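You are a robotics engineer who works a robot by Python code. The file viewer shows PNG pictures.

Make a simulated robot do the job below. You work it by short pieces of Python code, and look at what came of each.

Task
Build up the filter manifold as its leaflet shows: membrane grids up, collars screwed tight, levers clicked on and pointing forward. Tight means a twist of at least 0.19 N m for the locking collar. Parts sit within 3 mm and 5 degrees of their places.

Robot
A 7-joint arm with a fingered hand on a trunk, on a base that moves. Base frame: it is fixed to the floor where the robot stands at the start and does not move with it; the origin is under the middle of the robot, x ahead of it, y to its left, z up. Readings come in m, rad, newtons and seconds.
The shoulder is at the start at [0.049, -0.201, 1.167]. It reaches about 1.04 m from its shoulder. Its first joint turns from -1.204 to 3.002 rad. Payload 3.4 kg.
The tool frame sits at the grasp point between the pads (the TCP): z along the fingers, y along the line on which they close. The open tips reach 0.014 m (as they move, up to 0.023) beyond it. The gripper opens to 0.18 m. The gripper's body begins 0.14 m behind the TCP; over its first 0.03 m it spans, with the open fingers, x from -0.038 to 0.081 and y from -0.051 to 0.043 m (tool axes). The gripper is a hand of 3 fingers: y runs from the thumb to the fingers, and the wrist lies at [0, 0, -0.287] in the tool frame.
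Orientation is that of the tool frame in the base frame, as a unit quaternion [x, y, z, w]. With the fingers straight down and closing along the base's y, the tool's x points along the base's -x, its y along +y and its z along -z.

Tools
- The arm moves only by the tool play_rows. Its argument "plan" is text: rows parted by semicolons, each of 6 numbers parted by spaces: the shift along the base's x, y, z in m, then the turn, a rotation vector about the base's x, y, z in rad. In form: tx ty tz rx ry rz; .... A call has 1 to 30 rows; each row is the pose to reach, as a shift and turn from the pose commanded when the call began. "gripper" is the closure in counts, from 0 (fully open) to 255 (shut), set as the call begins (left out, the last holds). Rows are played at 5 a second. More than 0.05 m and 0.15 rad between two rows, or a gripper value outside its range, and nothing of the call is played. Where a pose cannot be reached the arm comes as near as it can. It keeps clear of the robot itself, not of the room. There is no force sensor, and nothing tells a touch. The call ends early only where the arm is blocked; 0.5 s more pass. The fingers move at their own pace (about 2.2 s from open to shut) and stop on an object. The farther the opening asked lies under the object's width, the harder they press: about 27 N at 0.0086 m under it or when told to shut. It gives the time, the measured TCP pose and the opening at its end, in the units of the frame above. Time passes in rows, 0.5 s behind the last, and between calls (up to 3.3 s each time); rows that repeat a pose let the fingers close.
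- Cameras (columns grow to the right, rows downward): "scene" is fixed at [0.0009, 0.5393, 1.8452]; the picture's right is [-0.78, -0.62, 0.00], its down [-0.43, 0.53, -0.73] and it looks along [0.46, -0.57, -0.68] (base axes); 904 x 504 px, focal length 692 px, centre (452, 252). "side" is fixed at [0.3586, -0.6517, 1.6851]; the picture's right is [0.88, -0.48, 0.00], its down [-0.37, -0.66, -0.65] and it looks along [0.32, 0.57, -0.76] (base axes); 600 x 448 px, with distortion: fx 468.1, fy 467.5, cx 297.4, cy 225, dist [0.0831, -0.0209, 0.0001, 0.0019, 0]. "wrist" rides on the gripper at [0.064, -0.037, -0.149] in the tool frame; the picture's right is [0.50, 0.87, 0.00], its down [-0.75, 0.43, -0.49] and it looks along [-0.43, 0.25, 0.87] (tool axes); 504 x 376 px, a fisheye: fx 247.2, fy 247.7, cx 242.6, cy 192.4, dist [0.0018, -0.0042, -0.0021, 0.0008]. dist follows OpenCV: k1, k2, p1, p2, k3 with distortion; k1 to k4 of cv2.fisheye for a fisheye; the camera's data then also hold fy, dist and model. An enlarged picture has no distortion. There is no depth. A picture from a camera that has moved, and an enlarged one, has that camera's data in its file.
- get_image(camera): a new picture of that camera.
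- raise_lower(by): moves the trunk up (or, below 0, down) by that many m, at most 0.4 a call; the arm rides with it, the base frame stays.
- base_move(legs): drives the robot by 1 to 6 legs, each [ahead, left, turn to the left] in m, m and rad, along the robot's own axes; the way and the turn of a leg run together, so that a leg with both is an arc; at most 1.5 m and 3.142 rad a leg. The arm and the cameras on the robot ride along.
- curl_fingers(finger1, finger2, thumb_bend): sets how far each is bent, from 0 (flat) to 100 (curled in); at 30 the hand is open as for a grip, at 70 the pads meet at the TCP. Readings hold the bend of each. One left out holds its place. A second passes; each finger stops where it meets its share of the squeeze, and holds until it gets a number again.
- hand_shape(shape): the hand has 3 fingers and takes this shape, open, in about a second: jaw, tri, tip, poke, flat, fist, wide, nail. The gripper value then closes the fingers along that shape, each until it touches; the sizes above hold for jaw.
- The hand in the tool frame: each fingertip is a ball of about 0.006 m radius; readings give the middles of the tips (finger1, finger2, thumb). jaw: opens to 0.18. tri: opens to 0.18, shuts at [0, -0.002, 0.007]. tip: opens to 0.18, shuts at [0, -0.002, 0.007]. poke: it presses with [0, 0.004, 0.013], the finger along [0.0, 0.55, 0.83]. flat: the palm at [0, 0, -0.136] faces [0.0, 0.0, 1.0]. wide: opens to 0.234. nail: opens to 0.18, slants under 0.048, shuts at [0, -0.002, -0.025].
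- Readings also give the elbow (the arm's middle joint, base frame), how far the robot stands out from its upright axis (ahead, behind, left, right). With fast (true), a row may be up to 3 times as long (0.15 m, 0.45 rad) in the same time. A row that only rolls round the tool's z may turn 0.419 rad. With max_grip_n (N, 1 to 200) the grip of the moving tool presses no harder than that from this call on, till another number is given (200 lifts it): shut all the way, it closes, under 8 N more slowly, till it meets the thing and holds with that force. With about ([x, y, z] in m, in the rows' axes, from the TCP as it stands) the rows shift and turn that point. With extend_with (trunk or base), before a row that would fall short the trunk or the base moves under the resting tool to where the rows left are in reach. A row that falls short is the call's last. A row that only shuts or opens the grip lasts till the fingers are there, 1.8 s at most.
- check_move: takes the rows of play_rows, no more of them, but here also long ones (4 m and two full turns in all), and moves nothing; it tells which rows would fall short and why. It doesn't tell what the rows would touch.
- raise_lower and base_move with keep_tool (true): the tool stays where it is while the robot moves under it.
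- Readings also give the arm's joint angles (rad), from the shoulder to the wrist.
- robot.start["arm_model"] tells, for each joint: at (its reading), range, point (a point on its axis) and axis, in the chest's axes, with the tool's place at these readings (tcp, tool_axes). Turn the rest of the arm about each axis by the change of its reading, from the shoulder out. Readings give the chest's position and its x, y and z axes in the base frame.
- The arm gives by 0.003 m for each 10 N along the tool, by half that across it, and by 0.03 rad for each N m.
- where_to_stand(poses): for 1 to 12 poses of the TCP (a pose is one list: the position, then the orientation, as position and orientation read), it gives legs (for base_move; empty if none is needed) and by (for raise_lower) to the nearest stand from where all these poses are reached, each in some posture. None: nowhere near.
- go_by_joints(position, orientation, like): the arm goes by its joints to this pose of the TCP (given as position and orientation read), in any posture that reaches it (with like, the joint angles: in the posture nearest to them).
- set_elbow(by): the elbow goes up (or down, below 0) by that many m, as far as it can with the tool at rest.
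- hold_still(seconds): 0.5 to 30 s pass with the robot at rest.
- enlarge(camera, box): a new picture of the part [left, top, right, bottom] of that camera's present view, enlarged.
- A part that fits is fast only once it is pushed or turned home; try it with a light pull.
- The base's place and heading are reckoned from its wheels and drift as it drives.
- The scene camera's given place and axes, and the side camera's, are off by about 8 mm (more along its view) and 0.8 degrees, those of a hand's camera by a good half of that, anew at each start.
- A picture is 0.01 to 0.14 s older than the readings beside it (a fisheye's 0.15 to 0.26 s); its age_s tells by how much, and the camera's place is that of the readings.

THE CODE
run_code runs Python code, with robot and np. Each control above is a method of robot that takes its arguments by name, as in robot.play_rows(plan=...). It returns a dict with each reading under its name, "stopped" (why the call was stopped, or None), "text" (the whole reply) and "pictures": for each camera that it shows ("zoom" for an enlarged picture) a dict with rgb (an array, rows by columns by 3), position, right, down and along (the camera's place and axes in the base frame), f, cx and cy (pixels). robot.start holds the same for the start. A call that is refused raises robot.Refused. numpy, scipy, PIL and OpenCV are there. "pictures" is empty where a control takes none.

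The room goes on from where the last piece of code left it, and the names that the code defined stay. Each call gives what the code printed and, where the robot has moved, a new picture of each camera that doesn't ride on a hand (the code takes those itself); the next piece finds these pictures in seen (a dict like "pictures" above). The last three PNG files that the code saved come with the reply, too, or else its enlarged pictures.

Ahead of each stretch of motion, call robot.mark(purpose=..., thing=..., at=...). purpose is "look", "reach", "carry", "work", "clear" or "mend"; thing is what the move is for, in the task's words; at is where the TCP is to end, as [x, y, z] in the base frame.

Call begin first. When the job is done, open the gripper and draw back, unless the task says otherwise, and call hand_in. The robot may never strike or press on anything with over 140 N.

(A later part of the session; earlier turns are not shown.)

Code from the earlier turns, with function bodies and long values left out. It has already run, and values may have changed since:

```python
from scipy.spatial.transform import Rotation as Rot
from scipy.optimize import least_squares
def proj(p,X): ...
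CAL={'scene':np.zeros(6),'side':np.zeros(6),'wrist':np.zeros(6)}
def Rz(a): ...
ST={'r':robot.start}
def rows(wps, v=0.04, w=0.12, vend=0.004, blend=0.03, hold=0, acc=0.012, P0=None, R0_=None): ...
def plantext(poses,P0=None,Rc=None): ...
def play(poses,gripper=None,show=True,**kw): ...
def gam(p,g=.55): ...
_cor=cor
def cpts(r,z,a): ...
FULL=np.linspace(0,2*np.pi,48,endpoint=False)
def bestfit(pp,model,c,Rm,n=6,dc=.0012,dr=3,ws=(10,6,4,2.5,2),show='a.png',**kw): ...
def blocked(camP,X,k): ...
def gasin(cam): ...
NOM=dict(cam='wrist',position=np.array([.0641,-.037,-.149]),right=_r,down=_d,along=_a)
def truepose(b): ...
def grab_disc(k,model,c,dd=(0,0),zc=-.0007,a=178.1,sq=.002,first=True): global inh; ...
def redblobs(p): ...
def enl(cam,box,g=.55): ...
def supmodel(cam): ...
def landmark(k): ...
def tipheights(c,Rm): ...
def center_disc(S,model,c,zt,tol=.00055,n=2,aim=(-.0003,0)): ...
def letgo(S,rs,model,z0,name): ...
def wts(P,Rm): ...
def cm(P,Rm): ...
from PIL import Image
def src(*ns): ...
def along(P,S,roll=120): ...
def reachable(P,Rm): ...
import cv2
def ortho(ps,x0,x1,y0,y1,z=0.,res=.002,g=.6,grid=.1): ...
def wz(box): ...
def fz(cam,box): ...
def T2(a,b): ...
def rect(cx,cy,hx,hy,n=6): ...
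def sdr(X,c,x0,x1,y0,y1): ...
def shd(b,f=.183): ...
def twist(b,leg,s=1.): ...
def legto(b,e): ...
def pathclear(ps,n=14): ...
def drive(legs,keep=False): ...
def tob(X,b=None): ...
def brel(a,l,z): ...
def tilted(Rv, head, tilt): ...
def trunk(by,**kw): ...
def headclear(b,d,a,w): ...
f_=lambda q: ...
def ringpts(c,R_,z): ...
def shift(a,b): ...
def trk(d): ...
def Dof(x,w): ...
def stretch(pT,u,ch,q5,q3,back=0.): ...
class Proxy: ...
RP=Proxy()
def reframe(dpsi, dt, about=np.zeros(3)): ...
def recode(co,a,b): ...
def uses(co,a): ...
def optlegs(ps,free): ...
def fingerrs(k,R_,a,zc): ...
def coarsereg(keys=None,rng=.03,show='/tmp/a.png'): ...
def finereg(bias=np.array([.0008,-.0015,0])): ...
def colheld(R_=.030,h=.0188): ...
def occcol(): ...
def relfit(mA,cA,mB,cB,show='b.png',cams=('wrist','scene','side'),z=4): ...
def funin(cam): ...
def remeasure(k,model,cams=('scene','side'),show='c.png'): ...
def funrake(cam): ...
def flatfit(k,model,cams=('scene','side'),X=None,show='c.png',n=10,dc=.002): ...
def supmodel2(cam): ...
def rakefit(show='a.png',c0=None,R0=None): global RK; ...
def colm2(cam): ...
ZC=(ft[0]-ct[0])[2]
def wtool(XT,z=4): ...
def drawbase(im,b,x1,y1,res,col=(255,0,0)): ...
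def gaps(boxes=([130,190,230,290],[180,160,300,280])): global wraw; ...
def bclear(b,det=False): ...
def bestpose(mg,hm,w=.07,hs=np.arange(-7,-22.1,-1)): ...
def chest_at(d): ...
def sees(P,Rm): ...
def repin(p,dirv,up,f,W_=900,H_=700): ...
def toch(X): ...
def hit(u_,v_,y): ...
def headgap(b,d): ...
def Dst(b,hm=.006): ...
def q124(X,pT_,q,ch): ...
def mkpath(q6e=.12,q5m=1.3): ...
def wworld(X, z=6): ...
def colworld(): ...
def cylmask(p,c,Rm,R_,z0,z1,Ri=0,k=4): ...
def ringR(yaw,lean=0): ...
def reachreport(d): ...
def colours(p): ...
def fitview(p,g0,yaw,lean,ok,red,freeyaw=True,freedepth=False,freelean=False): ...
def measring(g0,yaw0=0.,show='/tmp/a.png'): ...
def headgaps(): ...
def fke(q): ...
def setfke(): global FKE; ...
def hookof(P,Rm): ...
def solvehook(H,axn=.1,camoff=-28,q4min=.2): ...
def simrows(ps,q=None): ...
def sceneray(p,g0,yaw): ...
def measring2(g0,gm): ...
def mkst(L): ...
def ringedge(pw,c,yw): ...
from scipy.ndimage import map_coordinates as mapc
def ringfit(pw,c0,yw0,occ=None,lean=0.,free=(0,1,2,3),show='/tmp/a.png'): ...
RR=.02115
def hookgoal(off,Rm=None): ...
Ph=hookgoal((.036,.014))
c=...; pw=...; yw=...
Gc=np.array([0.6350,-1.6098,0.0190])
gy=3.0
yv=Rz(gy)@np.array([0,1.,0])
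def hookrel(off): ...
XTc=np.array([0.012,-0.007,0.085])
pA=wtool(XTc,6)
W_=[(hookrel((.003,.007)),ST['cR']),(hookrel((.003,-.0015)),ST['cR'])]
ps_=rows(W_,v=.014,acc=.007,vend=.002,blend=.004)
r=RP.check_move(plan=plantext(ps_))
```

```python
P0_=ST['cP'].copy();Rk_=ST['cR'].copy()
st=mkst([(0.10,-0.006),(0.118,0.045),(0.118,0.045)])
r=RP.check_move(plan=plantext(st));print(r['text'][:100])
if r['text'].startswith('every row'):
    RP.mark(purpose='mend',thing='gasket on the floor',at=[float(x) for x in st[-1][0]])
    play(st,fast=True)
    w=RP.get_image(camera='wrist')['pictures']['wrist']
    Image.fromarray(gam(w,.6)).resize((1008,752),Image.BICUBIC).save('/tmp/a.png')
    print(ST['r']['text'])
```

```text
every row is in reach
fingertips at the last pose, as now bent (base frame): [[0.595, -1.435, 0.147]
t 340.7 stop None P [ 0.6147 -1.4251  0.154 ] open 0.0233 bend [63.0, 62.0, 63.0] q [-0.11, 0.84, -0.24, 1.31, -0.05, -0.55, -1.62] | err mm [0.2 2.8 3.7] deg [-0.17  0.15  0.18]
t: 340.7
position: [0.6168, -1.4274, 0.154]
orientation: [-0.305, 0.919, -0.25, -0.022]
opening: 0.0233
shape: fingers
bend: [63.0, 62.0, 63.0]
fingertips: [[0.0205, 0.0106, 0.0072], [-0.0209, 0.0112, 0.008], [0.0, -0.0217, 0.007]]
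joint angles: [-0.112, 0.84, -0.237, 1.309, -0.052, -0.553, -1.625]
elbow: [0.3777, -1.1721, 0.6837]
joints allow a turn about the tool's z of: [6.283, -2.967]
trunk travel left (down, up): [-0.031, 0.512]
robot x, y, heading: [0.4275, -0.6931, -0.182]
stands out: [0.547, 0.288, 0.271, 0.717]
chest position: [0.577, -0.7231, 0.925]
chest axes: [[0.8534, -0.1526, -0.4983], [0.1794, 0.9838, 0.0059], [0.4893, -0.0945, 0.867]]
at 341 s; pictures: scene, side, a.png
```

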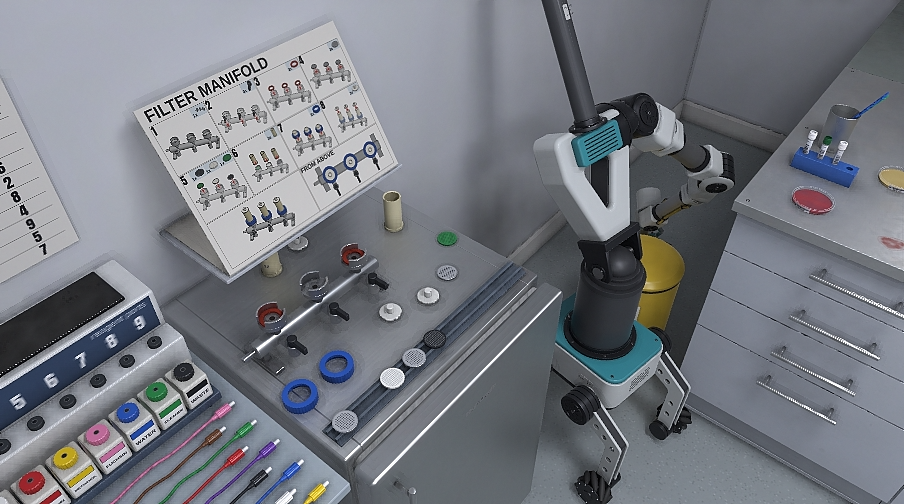

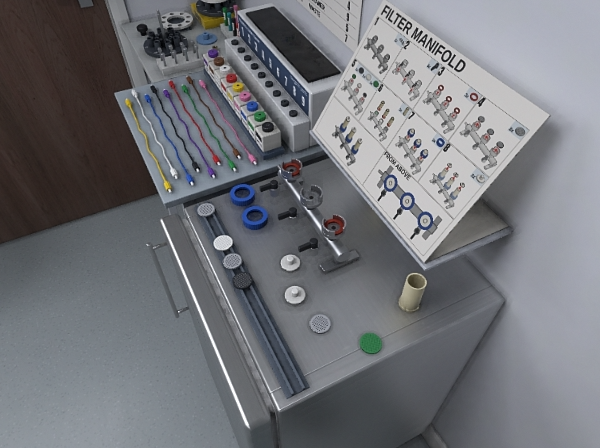

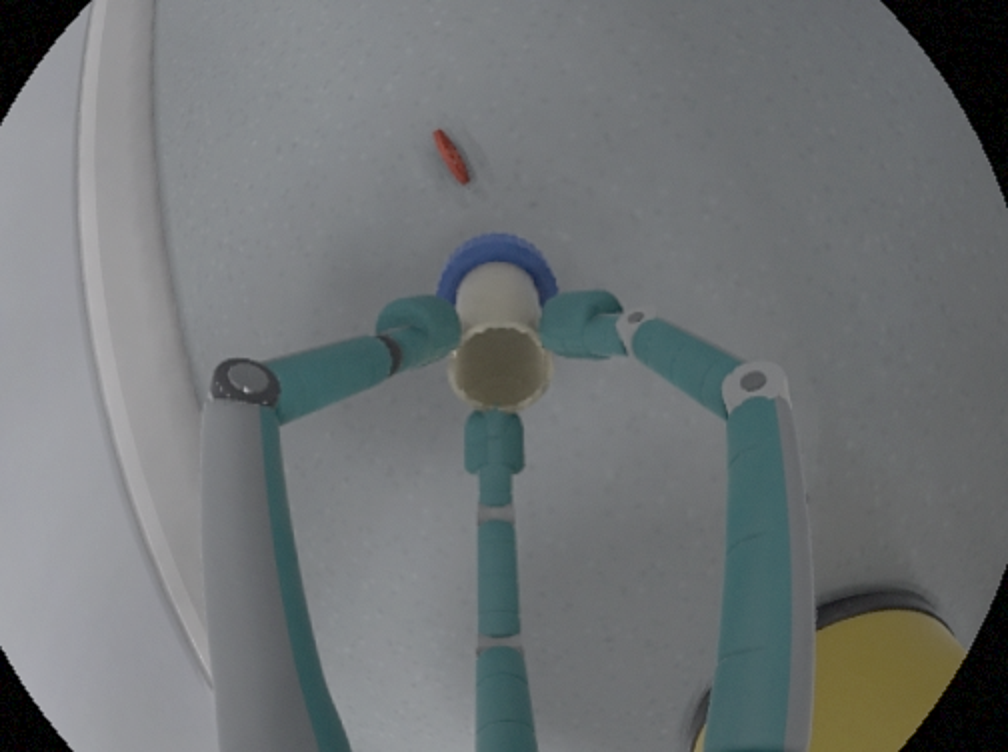

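```python
def findring(g0,yw0,z=6):
    pw=wworld(g0,z);red,blue,teal=colours(pw)
    yy,xx=np.nonzero(red>.5);
    d=pw['along']+pw['right']*(xx.mean()-pw['cx'])/pw['f']+pw['down']*(yy.mean()-pw['cy'])/pw['f'];g=pw['position']+d*(.02-pw['position'][2])/d[2]
    pw=wworld(g,6);red,blue,teal=colours(pw)
    occ=cv2.dilate(((blue>.3)|teal).astype(np.uint8),np.ones((3,3),np.uint8))>0
    c,yw,_=fitview(pw,g,yw0,0,~occ,red,freeyaw=True)
    o=ringfit(pw,c,yw,occ,free=(0,1,2,3,4));print('ring',o[0].round(4),'yaw %.1f lean %.1f n %d rms %.2f'%o[1:]);return o
o=findring(Gc+[0,.04,0],gy,3)
_=rakefit(show='b.png')
```

```text
ring [ 0.6337 -1.5731  0.0173] yaw 3.3 lean -0.6 n 118 rms 0.18
t 340.7 top [-6.4  4.9 17. ] axis [ 2.  -0.5] tips below rim [-8.9 -9.5 -9.5] (69, 0.81)
at 341 s; pictures: a.png, b.png
```

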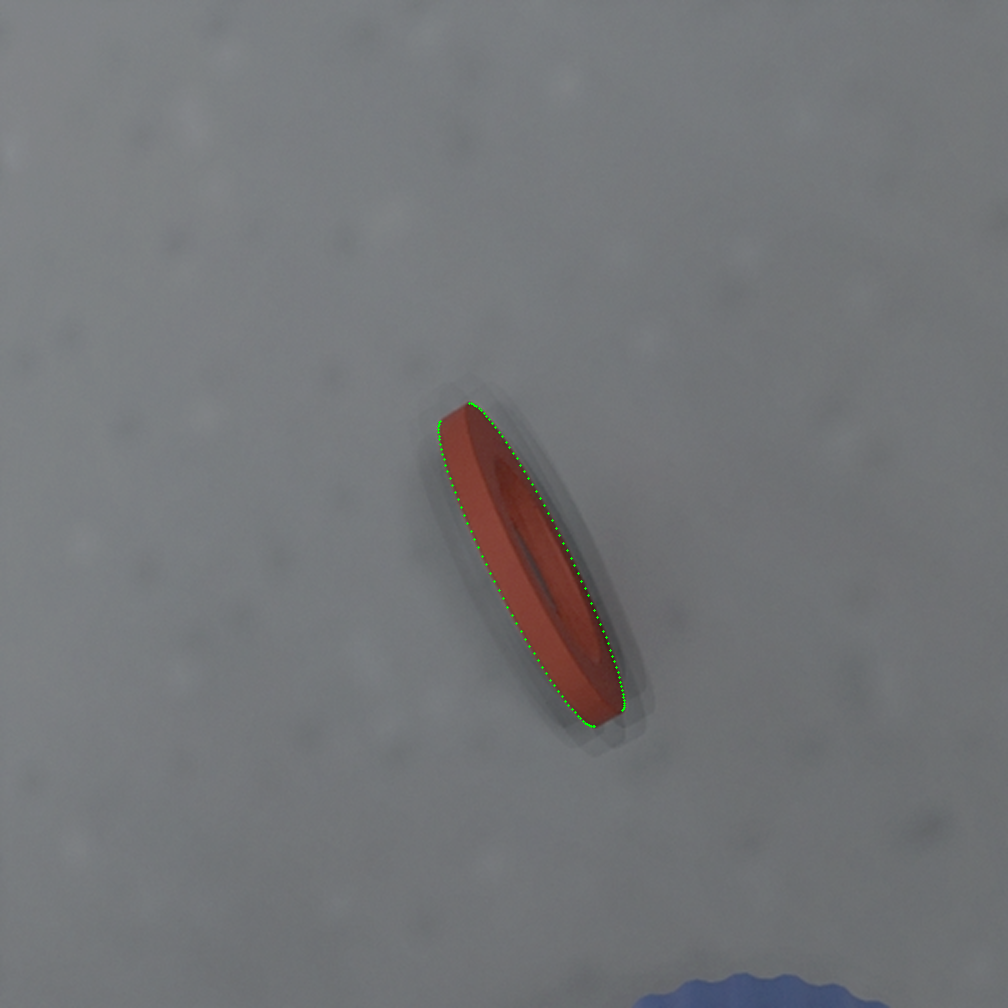

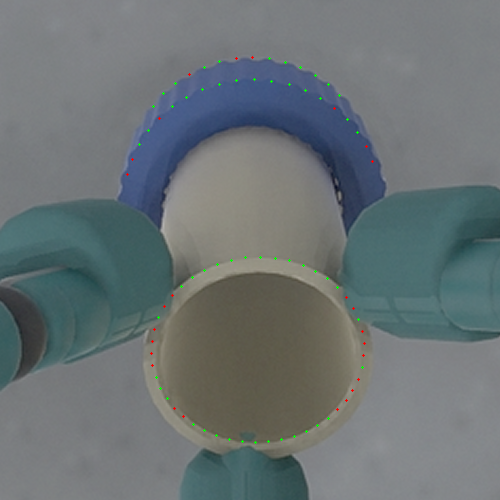

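```python
RK=(np.array([-.0021,.0016,.0037]),np.diag([1,-1,-1.]) if RK[1][2,2]<0 else np.eye(3));print(_[1])
Rk0=_[1]@Rot.from_rotvec([0,0,0]).as_matrix()
def rakefit2(c0,R0,show='b.png'):
    def model(cam):
        a=FULL[np.cos(FULL-np.arctan2(cam[1],cam[0]))>.25]
        return [cpts(.019,0,FULL),cpts(.0172,0,FULL),cpts(.0298,-ZC,a),cpts(.0298,-ZC-.0188,a[np.cos(a-np.arctan2(cam[1],cam[0]))>.6])]
    pp=[wtool(c0+R0@[0,0,-.025],z=2.6)]
    o=bestfit(pp,model,c0,R0,n=5,dc=.0008,dr=1,ws=(4,3,2.5,2),rotprior=np.array([.3,.3,1e-4]),show=show)
    tp=(np.array(ST['r']['fingertips'])-o[0])@o[1]
    print('t %.1f top'%ST['r']['t'],(o[0]*1000).round(1),'axis',np.degrees(-o[1][:2,2]).round(1),'tips below rim',(-tp[:,2]*1000).round(1),o[2]);return o
o2=rakefit2(np.array([-.0028,.002,.0037]),_[1])
p=wtool(np.array([0,0,.005]),z=4.5);Image.fromarray(gam(p,.6)).resize((1008,1008),Image.BICUBIC).save('/tmp/a.png')
```

```text
[[ 0.9994  0.0071 -0.035 ]
 [ 0.0073 -0.9999  0.0083]
 [-0.035  -0.0086 -0.9994]]
t 340.7 top [-2.5  2.2  4.7] axis [0.7 0.5] tips below rim [2.8 3.1 2.1] (118, 0.85)
at 341 s; pictures: b.png, a.png
```

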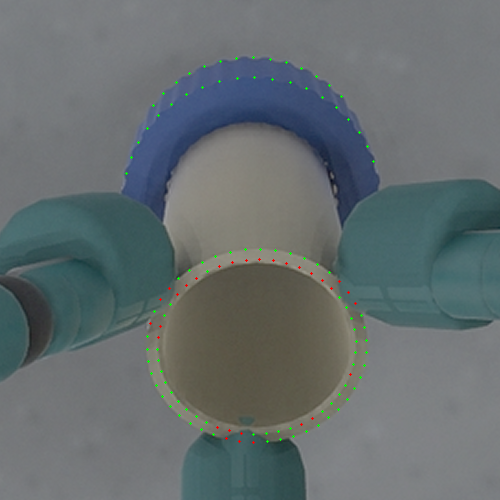

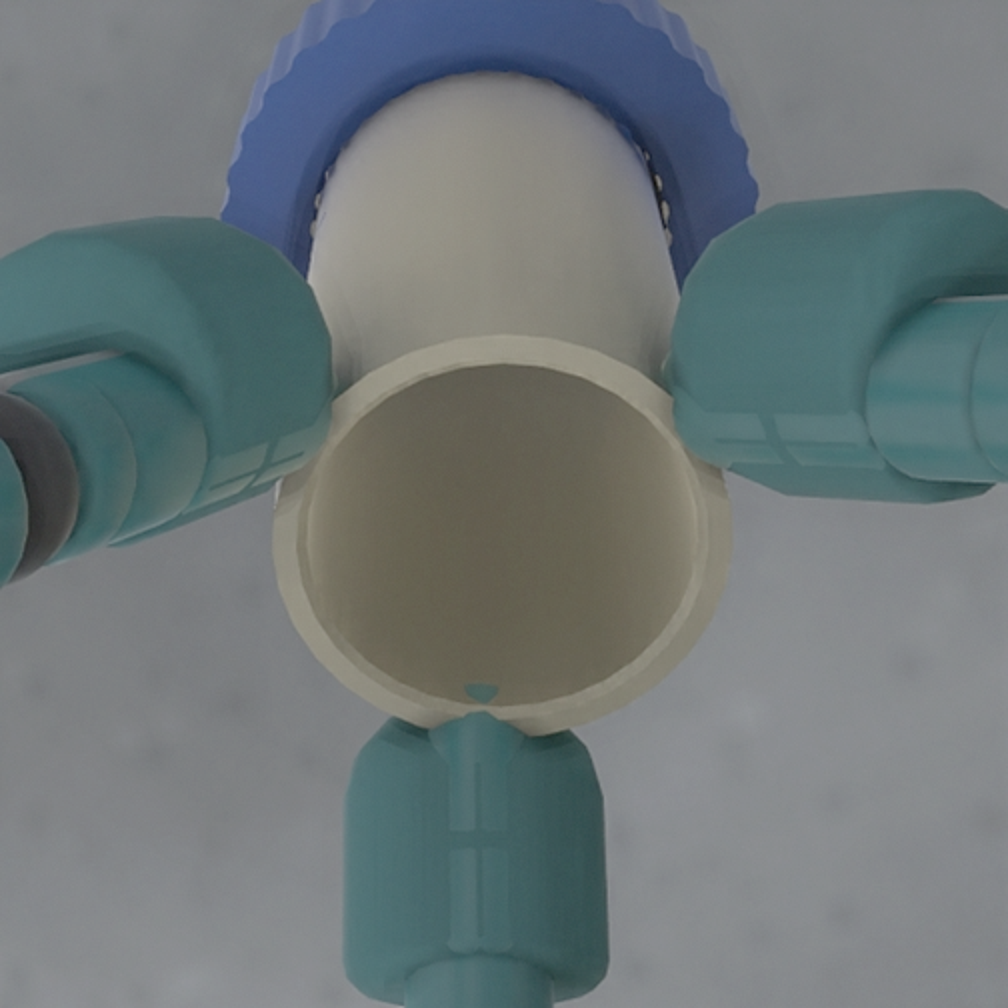

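```python
pC=wtool(XTc,6)
a,b=gam(pA,.55),gam(pC,.55)
Image.fromarray(np.hstack([b,np.clip(128+(b.astype(int)-a)*2,0,255).astype(np.uint8)])).resize((1600,800),Image.BICUBIC).save('/tmp/a.png')
def shiftof(pa,pb,box):
    x0,y0,x1,y1=box;A=cv2.cvtColor(pa['rgb'],cv2.COLOR_RGB2GRAY).astype(np.float32);B=cv2.cvtColor(pb['rgb'],cv2.COLOR_RGB2GRAY).astype(np.float32)
    m=np.zeros(A.shape,np.uint8);m[y0:y1,x0:x1]=1;W=np.eye(2,3,dtype=np.float32)
    _,W=cv2.findTransformECC(A[y0:y1,x0:x1],B[y0:y1,x0:x1],W,cv2.MOTION_TRANSLATION,(3,200,1e-6),None,3);return W[:,2].round(2)
print('rim',shiftof(pA,pC,(200,415,350,480)),'collar',shiftof(pA,pC,(150,190,380,280)),'f1',shiftof(pA,pC,(40,340,150,420)),'th',shiftof(pA,pC,(385,340,480,420)),pA['f'])
for X in ([0.0165,-.0095,.003],[0.0165,-.0095,.004],[.026,-.015,.073],[.026,-.015,.074]): print(proj(_cor(pA,CAL),np.array([X])))
```

```text
rim [1.02 1.17] collar [1.21 1.01] f1 [1.71 1.54] th [ 1.99 -1.43] 1358.2
[[266.4037 414.3298]]
[[266.1389 411.2621]]
[[253.459  188.9989]]
[[253.3113 187.5848]]
at 341 s; pictures: a.png
```

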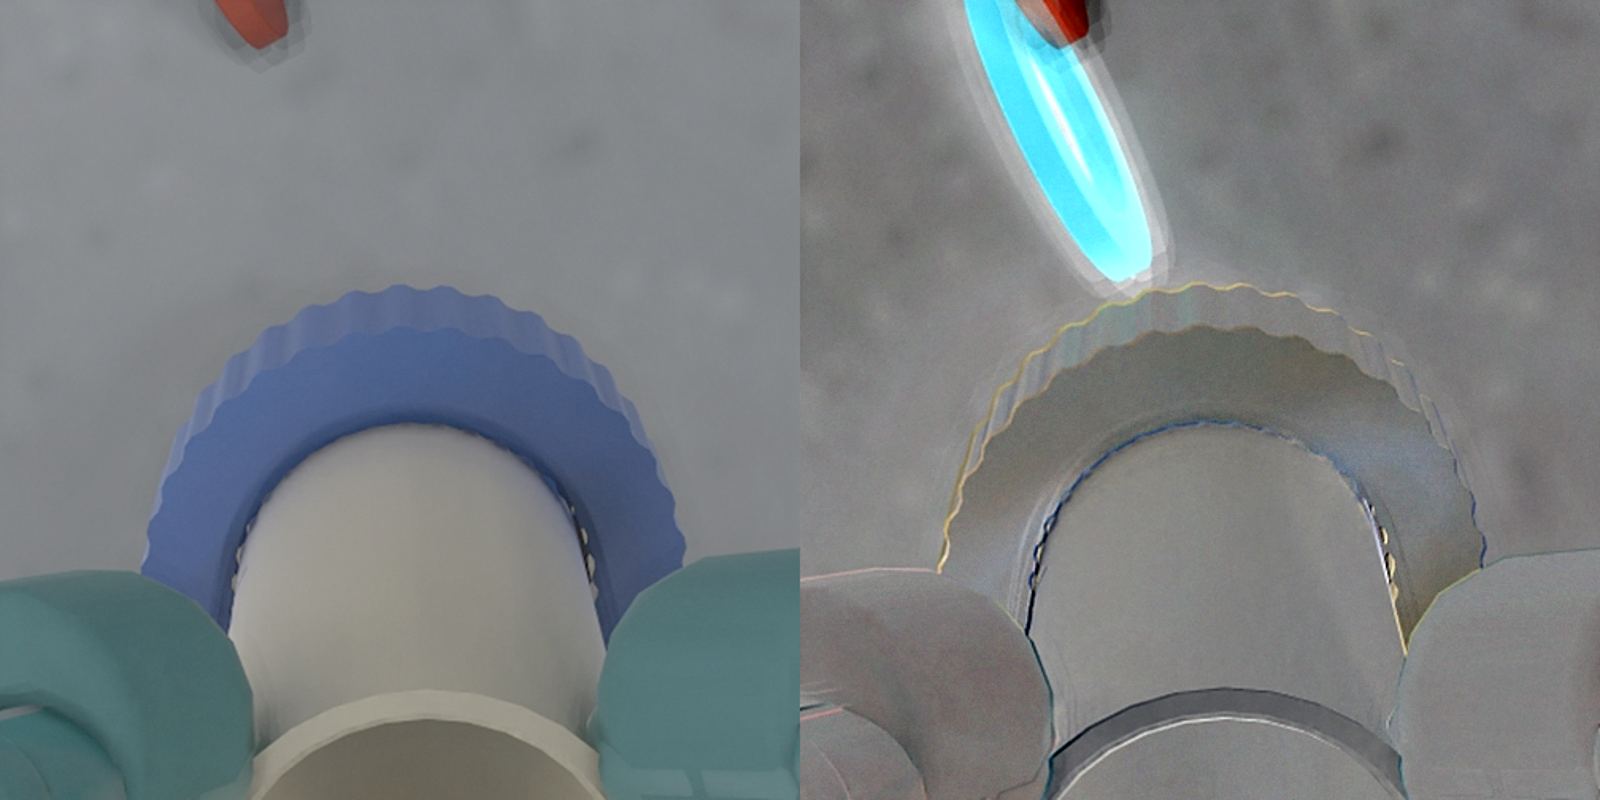

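```python
RK=(np.array([-.0019,.0013,.0033]),o2[1])
def onring(o,cam,z=.0203): return cam+(o[0]-cam)*(z-cam[2])/(o[0][2]-cam[2])
camW=lambda: ST['P']+ST['R']@_cor(dict(NOM,cam='wrist',**{k:np.array(NOM[k]) for k in('position','right','down','along')}),CAL)['position'] if False else ST['P']+ST['R']@np.array([.064,-.037,-.149])
Gc=onring(o,camW());gy=3.2;yv=Rz(gy)@np.array([0,1.,0]);print(Gc)
Rk28=Rk_.copy()
def Rtilt(d): return Rot.from_rotvec(Rz(gy)@np.array([1,0,0.])*np.radians(d)).as_matrix()@Rk28
def hookrel(off,Rm=None):
    Rm=ST['cR'] if Rm is None else Rm
    return ST['cP']+Gc+[0,0,RR]+yv*off[0]+[0,0,off[1]]-hookof(ST['P'],Rm@ST['cR'].T@ST['R'])[0]
for d in (6,9,12,15):
    Rm=Rtilt(d);ax=hookof(np.zeros(3),Rm)[1]
    W_=[(hookrel((.036,.014),Rm),Rm),(hookrel((-.016,.004),Rm),Rm),(hookrel((-.016,-.004),Rm),Rm)]
    r=RP.check_move(plan=plantext(rows(W_,v=.03)));print(d,ax.round(2),np.degrees(np.arccos(-ax[2])).round(1),r['text'][:90].split('\n')[0])
```

```text
[ 0.633  -1.5715  0.0203]
6 [ 0.09 -0.38 -0.92] 22.8 every row is in reach
9 [ 0.09 -0.33 -0.94] 19.9 every row is in reach
12 [ 0.08 -0.28 -0.96] 16.9 every row is in reach
15 [ 0.08 -0.23 -0.97] 14.0 would fall short: row 5, 6, 7 (row 5: joint 7 at its end (1 is at the shoulder); short by
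at 341 s; pictures: scene, side
```

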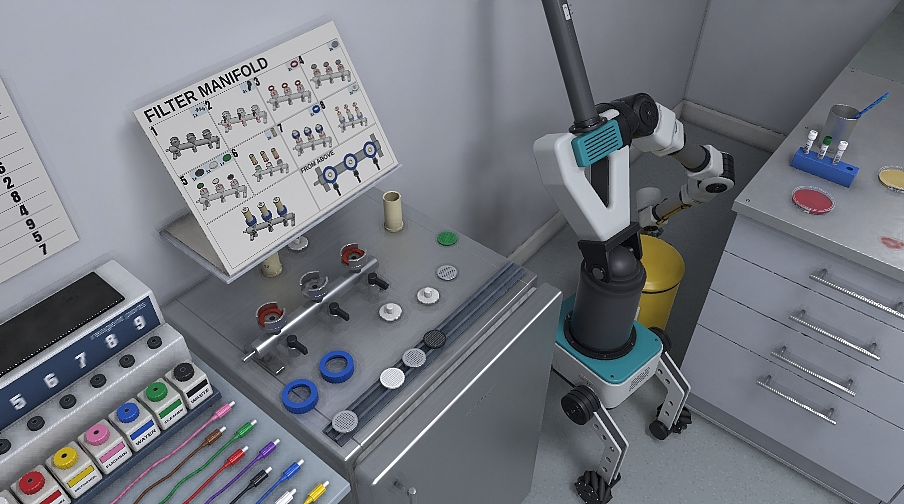

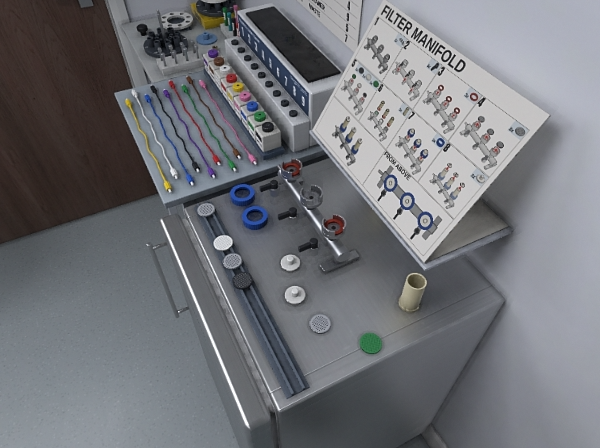

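```python
def gochk(W_,what='gasket on the floor',purpose='mend',**kw):
    ps_=rows(W_,**kw);r=RP.check_move(plan=plantext(ps_))
    if not r['text'].startswith('every row'): print(r['text']);return False
    RP.mark(purpose=purpose,thing=what,at=[float(x) for x in W_[-1][0]]);play(ps_)
    if 'out of reach' in ST['r']['text']: print('FELL SHORT');return False
    return True
Rm=Rtilt(10)
if gochk([(hookrel((.036,.012),Rm),Rm)],v=.025,acc=.01):
    o=findring(Gc,gy,6);Gc=onring(o,camW());print(Gc,'hook-top',((hookof(ST['P'],ST['R'])[0]-Gc-[0,0,RR])*1000).round(1))
```

```text
t 343.3 stop None P [ 0.6168 -1.4852  0.1318] open 0.0231 bend [63.0, 62.0, 63.0] q [0.2, 1.03, -0.67, 1.04, 0.63, -0.3, -1.95] | err mm [0.8 2.8 3. ] deg [-0.1   0.42  0.04]
ring [ 0.6331 -1.5702  0.0196] yaw 3.1 lean -0.4 n 118 rms 0.10
[ 0.633  -1.57    0.0203] hook-top [-2.2 34.4 11.2]
at 343 s; pictures: scene, side, a.png
```

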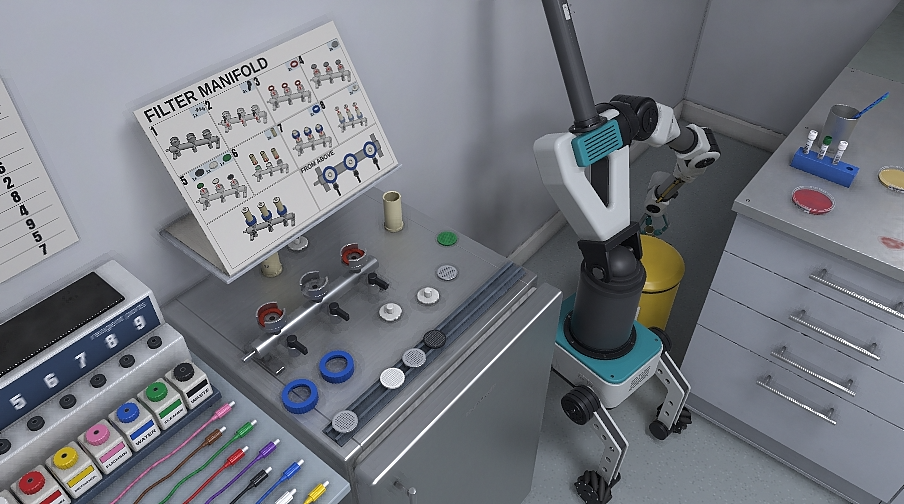

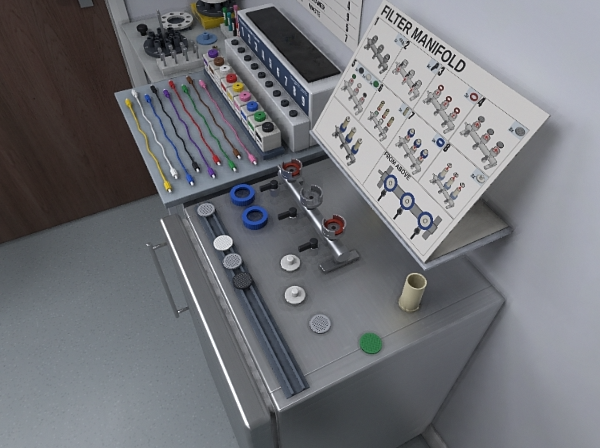

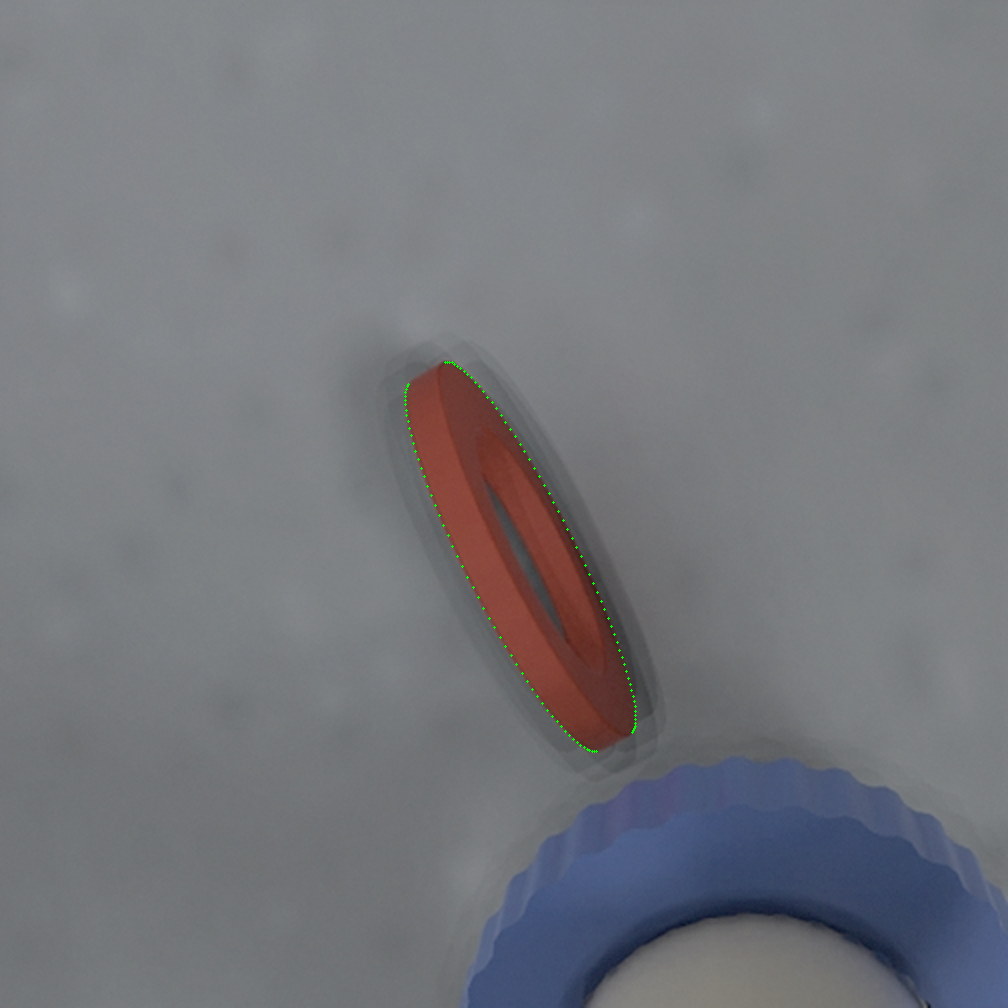

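```python
Gc=onring(o,camW(),.0210)
def stroke(behind=.009,z0=-.0015,L=((.022,-.002),(.069,-.0065),(.108,.018),(.116,.04))):
    global P0_,Rk_
    Rk_=ST['cR'].copy();P0_=hookrel((-behind,z0))
    ps_=rows([(hookrel((-behind,.007)),Rk_),(P0_,Rk_)],v=.016,acc=.008,vend=.002,blend=.004)+[(P0_,Rk_)]+mkst(L)
    r=RP.check_move(plan=plantext(ps_))
    if not r['text'].startswith('every row'): print(r['text']);return False
    RP.mark(purpose='mend',thing='gasket on the floor',at=[float(x) for x in ps_[-1][0]]);play(ps_)
    w=RP.get_image(camera='wrist')['pictures']['wrist'];Image.fromarray(gam(w,.6)).resize((1008,752),Image.BICUBIC).save('/tmp/b.png')
    if 'out of reach' in ST['r']['text']: print('FELL SHORT');return False
    return True
if stroke():
    print(ST['r']['elbow']);o=findring(Gc+[0,.05,0],gy,3)
```

```text
t 346.8 stop None P [ 0.6119 -1.4136  0.1603] open 0.0227 bend [63.0, 62.0, 63.0] q [-0.12, 1.05, -0.4, 1.38, 0.28, -0.46, -1.64] | err mm [-0.1  1.8  3.5] deg [-0.1   0.42  0.04]
[0.4017, -1.2203, 0.7345]
ring [ 0.6314 -1.5502  0.0187] yaw 5.1 lean -0.5 n 118 rms 0.20
at 347 s; pictures: scene, side, b.png, a.png
```

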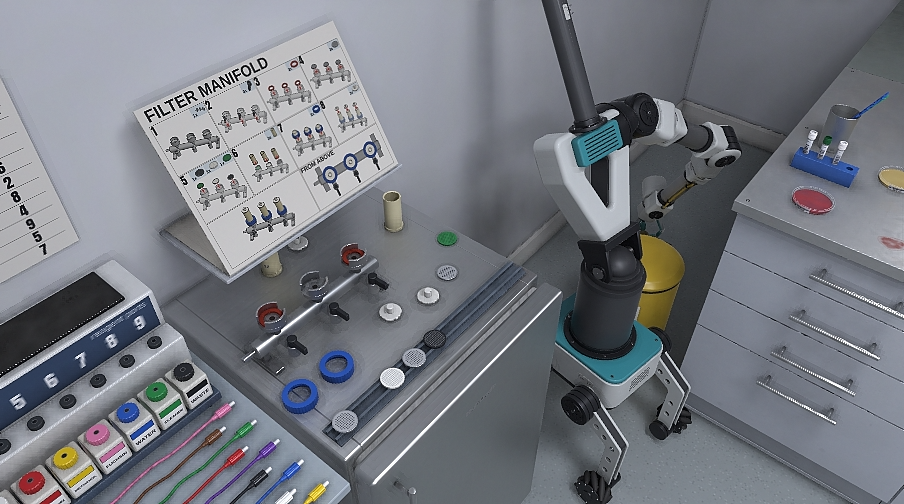

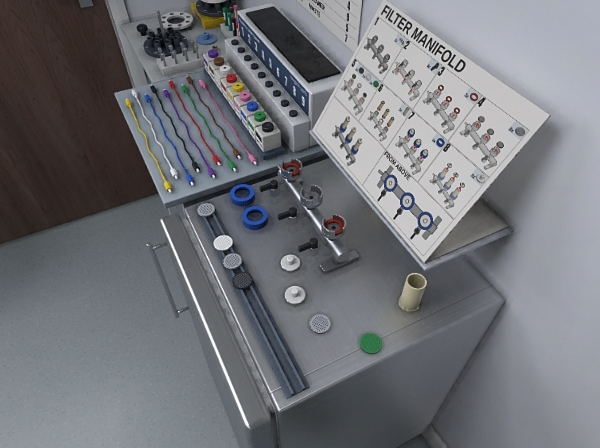

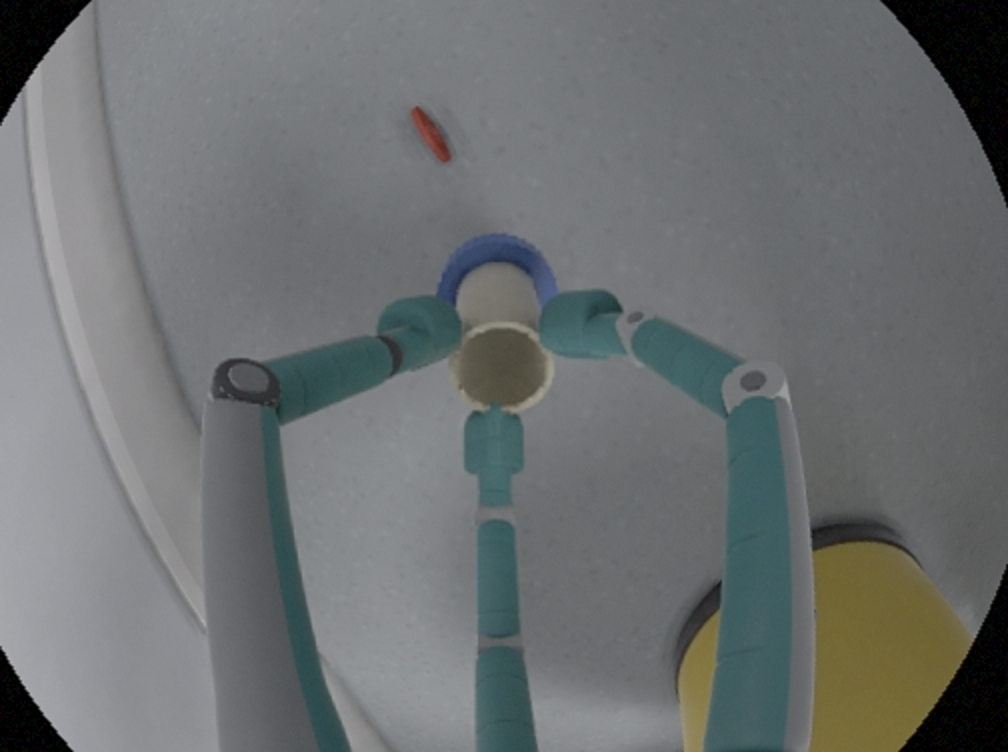

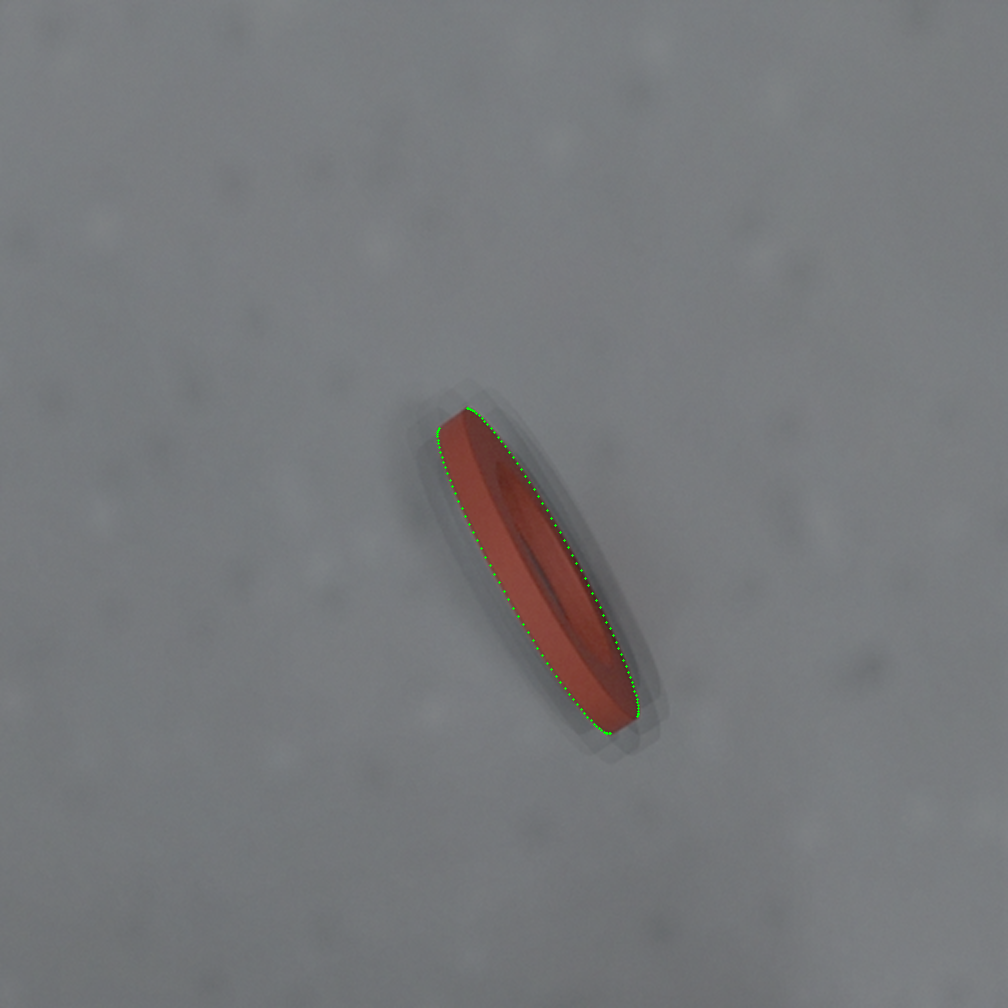

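```python
print(ST['r']['fingertips'],ST['r']['opening'],ST['r']['bend'])
pD=wtool(XTc,6)
print('rim',shiftof(pA,pD,(200,415,350,480)),'collar',shiftof(pA,pD,(150,190,380,280)),'f1',shiftof(pA,pD,(40,340,150,420)),'th',shiftof(pA,pD,(385,340,480,420)))
p2=wtool(np.array([0,0,.005]),z=4.5)
a,b=gam(p,.55),gam(p2,.55)
Image.fromarray(np.hstack([b,np.clip(128+(b.astype(int)-a)*2,0,255).astype(np.uint8)])).resize((1800,900),Image.BICUBIC).save('/tmp/a.png')
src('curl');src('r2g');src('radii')
```

```text
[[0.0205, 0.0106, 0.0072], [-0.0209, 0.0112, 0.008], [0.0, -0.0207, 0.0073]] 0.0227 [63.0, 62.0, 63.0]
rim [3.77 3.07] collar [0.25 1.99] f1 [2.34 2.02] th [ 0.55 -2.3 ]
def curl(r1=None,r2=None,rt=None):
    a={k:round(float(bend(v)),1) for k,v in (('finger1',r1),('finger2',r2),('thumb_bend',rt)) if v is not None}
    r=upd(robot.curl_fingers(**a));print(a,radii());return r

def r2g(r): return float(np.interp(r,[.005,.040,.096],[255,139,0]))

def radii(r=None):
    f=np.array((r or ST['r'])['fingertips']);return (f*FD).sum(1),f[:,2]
at 347 s; pictures: a.png
```

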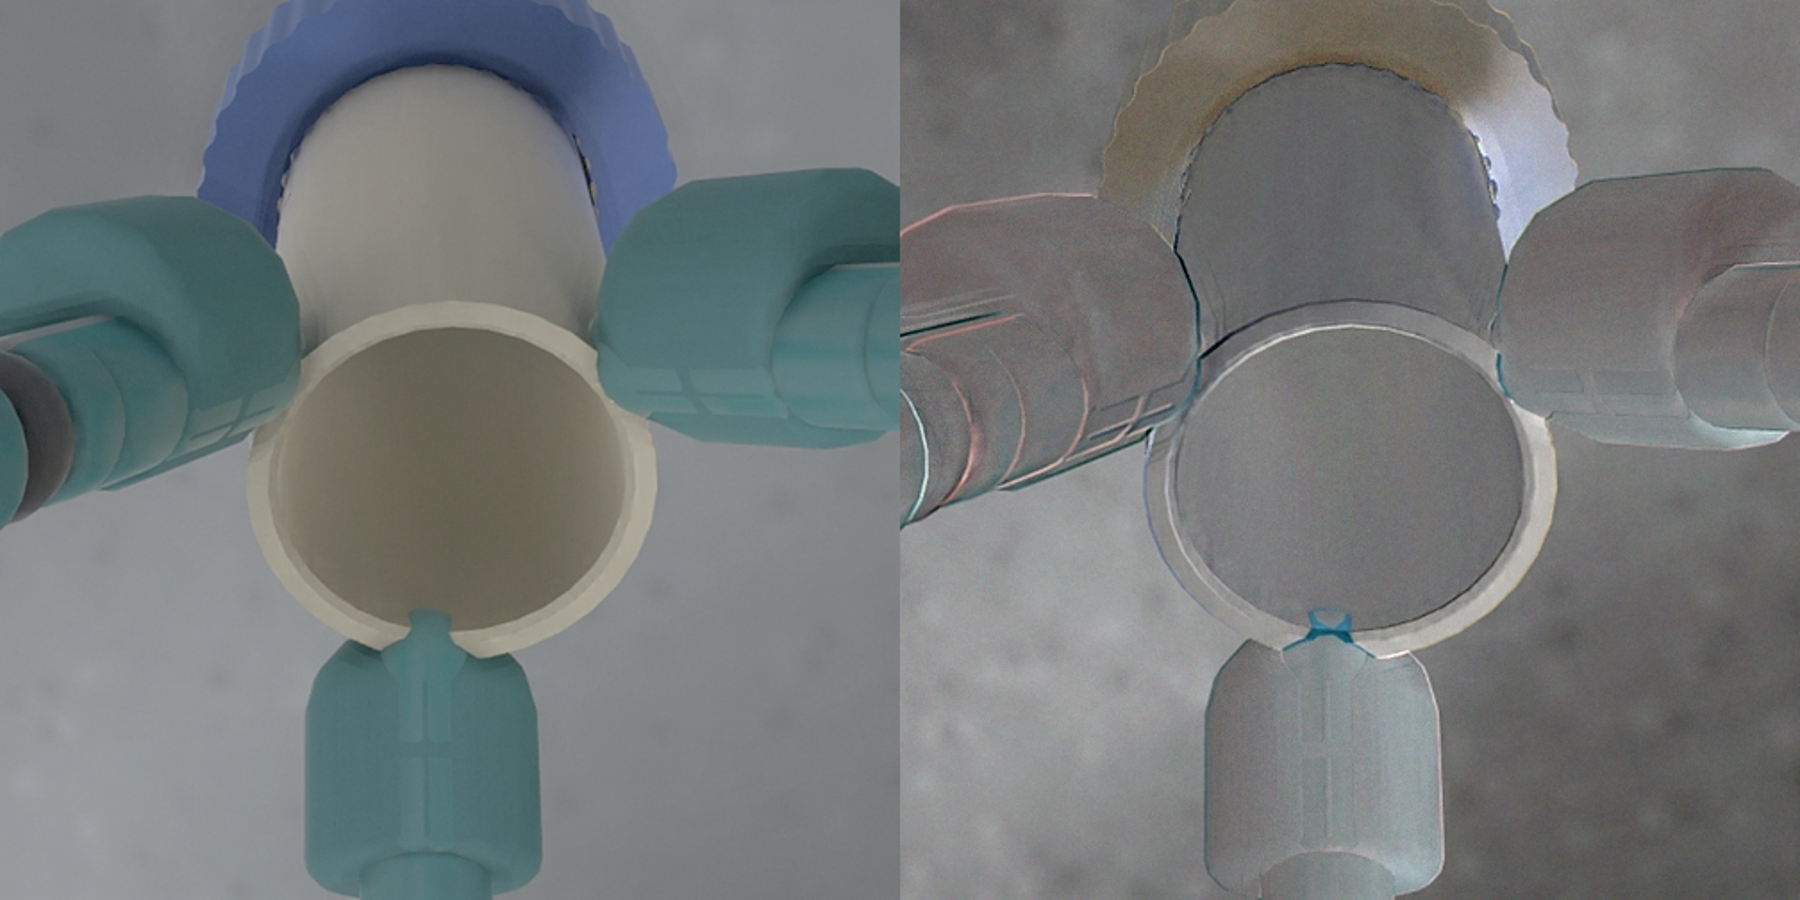

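```python
def rimfit(pp,c0,R0,show=None):
    pc=_cor(pp,CAL);im=pp['rgb'].astype(np.float32);g=cv2.GaussianBlur(im.sum(2)/3,(0,0),.6);yel=cv2.GaussianBlur(im[...,1]-im[...,2],(0,0),.6);teal=colours(pp)[2];teal=cv2.dilate(teal.astype(np.uint8),np.ones((7,7),np.uint8)).astype(np.float32)
    t=np.linspace(0,2*np.pi,180,endpoint=False)
    def pts(c,r): return proj(pc,c+np.c_[r*np.cos(t),r*np.sin(t),0*t]@R0.T)
    c=c0.copy();out=[]
    for r_,sg,sel in ((.019,yel,None),):
        for w_ in (5,3.5):
            uv=pts(c,r_);cen=uv.mean(0);I=[];N=[];Q=[]
            for i in range(180):
                d=uv[(i+1)%180]-uv[i-1];n=np.array([d[1],-d[0]])/np.linalg.norm(d);n*=np.sign(n@(uv[i]-cen))
                s=np.arange(-w_,w_+.01,.25);xy=uv[i]+s[:,None]*n
                if mapc(teal,xy[:,::-1].T,order=1).max()>0: continue
                v=mapc(sg if n[1]>-.3 else g,xy[:,::-1].T,order=1);hi,lo=v[:4].mean(),v[-4:].mean()
                if abs(hi-lo)<5: continue
                e=-w_+np.clip((v-lo)/(hi-lo),-.2,1.2).mean()*2*w_;I.append(i);N.append(n);Q.append(uv[i]+n*e)
            I,N,Q=map(np.array,(I,N,Q));s_=least_squares(lambda c_:((pts(c_,r_)[I]-Q)*N).sum(1),c,x_scale=.001,loss='soft_l1',f_scale=.3);c=s_.x
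    if show:
        i=cv2.resize(gam(pp,.6),None,fx=2,fy=2,interpolation=cv2.INTER_CUBIC)
        for u in Q: cv2.circle(i,(int(round(u[0]*2+.5)),int(round(u[1]*2+.5))),1,(255,0,0),-1)
        Image.fromarray(i).save(show)
    return (c*1000).round(2),len(I),np.sqrt(np.mean(s_.fun**2)).round(2)
print(rimfit(p,*RK),rimfit(p2,*RK,show='/tmp/a.png'))
for _i in range(2): print(rimfit(wtool(np.array([0,0,.005]),z=4.5),*RK))
```

```text
(array([-2.24,  1.96,  4.01]), 116, np.float64(0.24)) (array([-2.44,  2.4 ,  4.41]), 114, np.float64(0.29))
(array([-2.43,  2.4 ,  4.39]), 114, np.float64(0.31))
(array([-2.45,  2.4 ,  4.41]), 114, np.float64(0.31))
at 347 s; pictures: a.png
```

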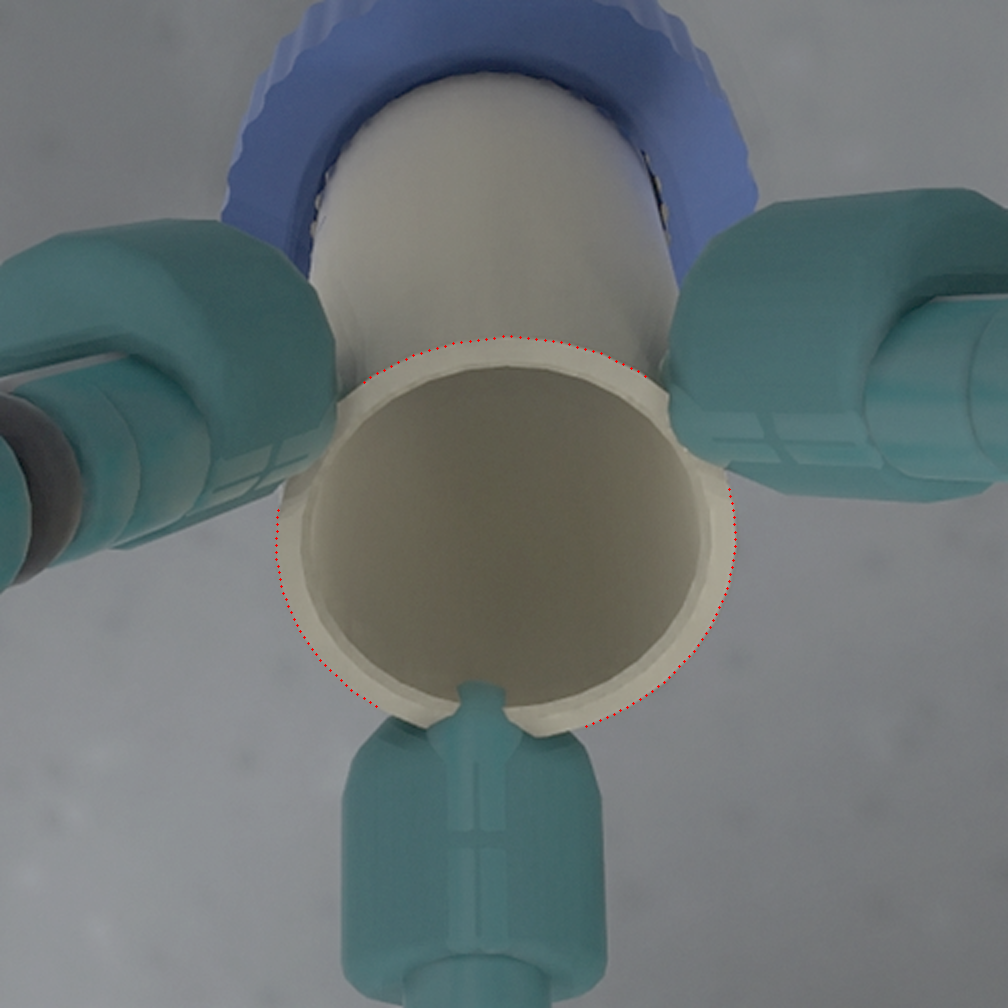

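```python
RK=(np.array([-.0024,.0023,.0043]),RK[1])
axw=ST['cR']@-RK[1][:,2];v_=np.cross(axw,[0,0,-1.]);Rv_=Rot.from_rotvec(v_/np.linalg.norm(v_)*np.arcsin(np.linalg.norm(v_))).as_matrix()@ST['cR']
dE=ST['P']-ST['cP']
Pg=np.array([0.625,-1.395,0.0905])-dE
pE=wtool(XTc,6)
ok=gochk([(Pg+[0,0,.022],Rv_),(Pg,Rv_)],what='funnel',v=.025,acc=.01,vend=.002,blend=.012)
if ok:
    pF=wtool(XTc,6);a,b=gam(pE,.55),gam(pF,.55)
    Image.fromarray(np.hstack([b,np.clip(128+(b.astype(int)-a)*2,0,255).astype(np.uint8)])).resize((1600,800),Image.BICUBIC).save('/tmp/a.png')
    print('rim',shiftof(pE,pF,(200,415,350,480)),'collar',shiftof(pE,pF,(150,190,380,280)),ST['r']['elbow'])
```

```text
t 348.6 stop None P [ 0.6258 -1.3954  0.0908] open 0.0227 bend [63.0, 62.0, 63.0] q [0.47, 1.03, -0.91, 0.99, 1.47, -0.5, -2.64] | err mm [0.7 1.4 3.8] deg [-0.12  0.13  0.19]
rim [ 1.09 -0.61] collar [-0.75 -2.62] [0.504, -1.2271, 0.6961]
at 349 s; pictures: scene, side, a.png
```

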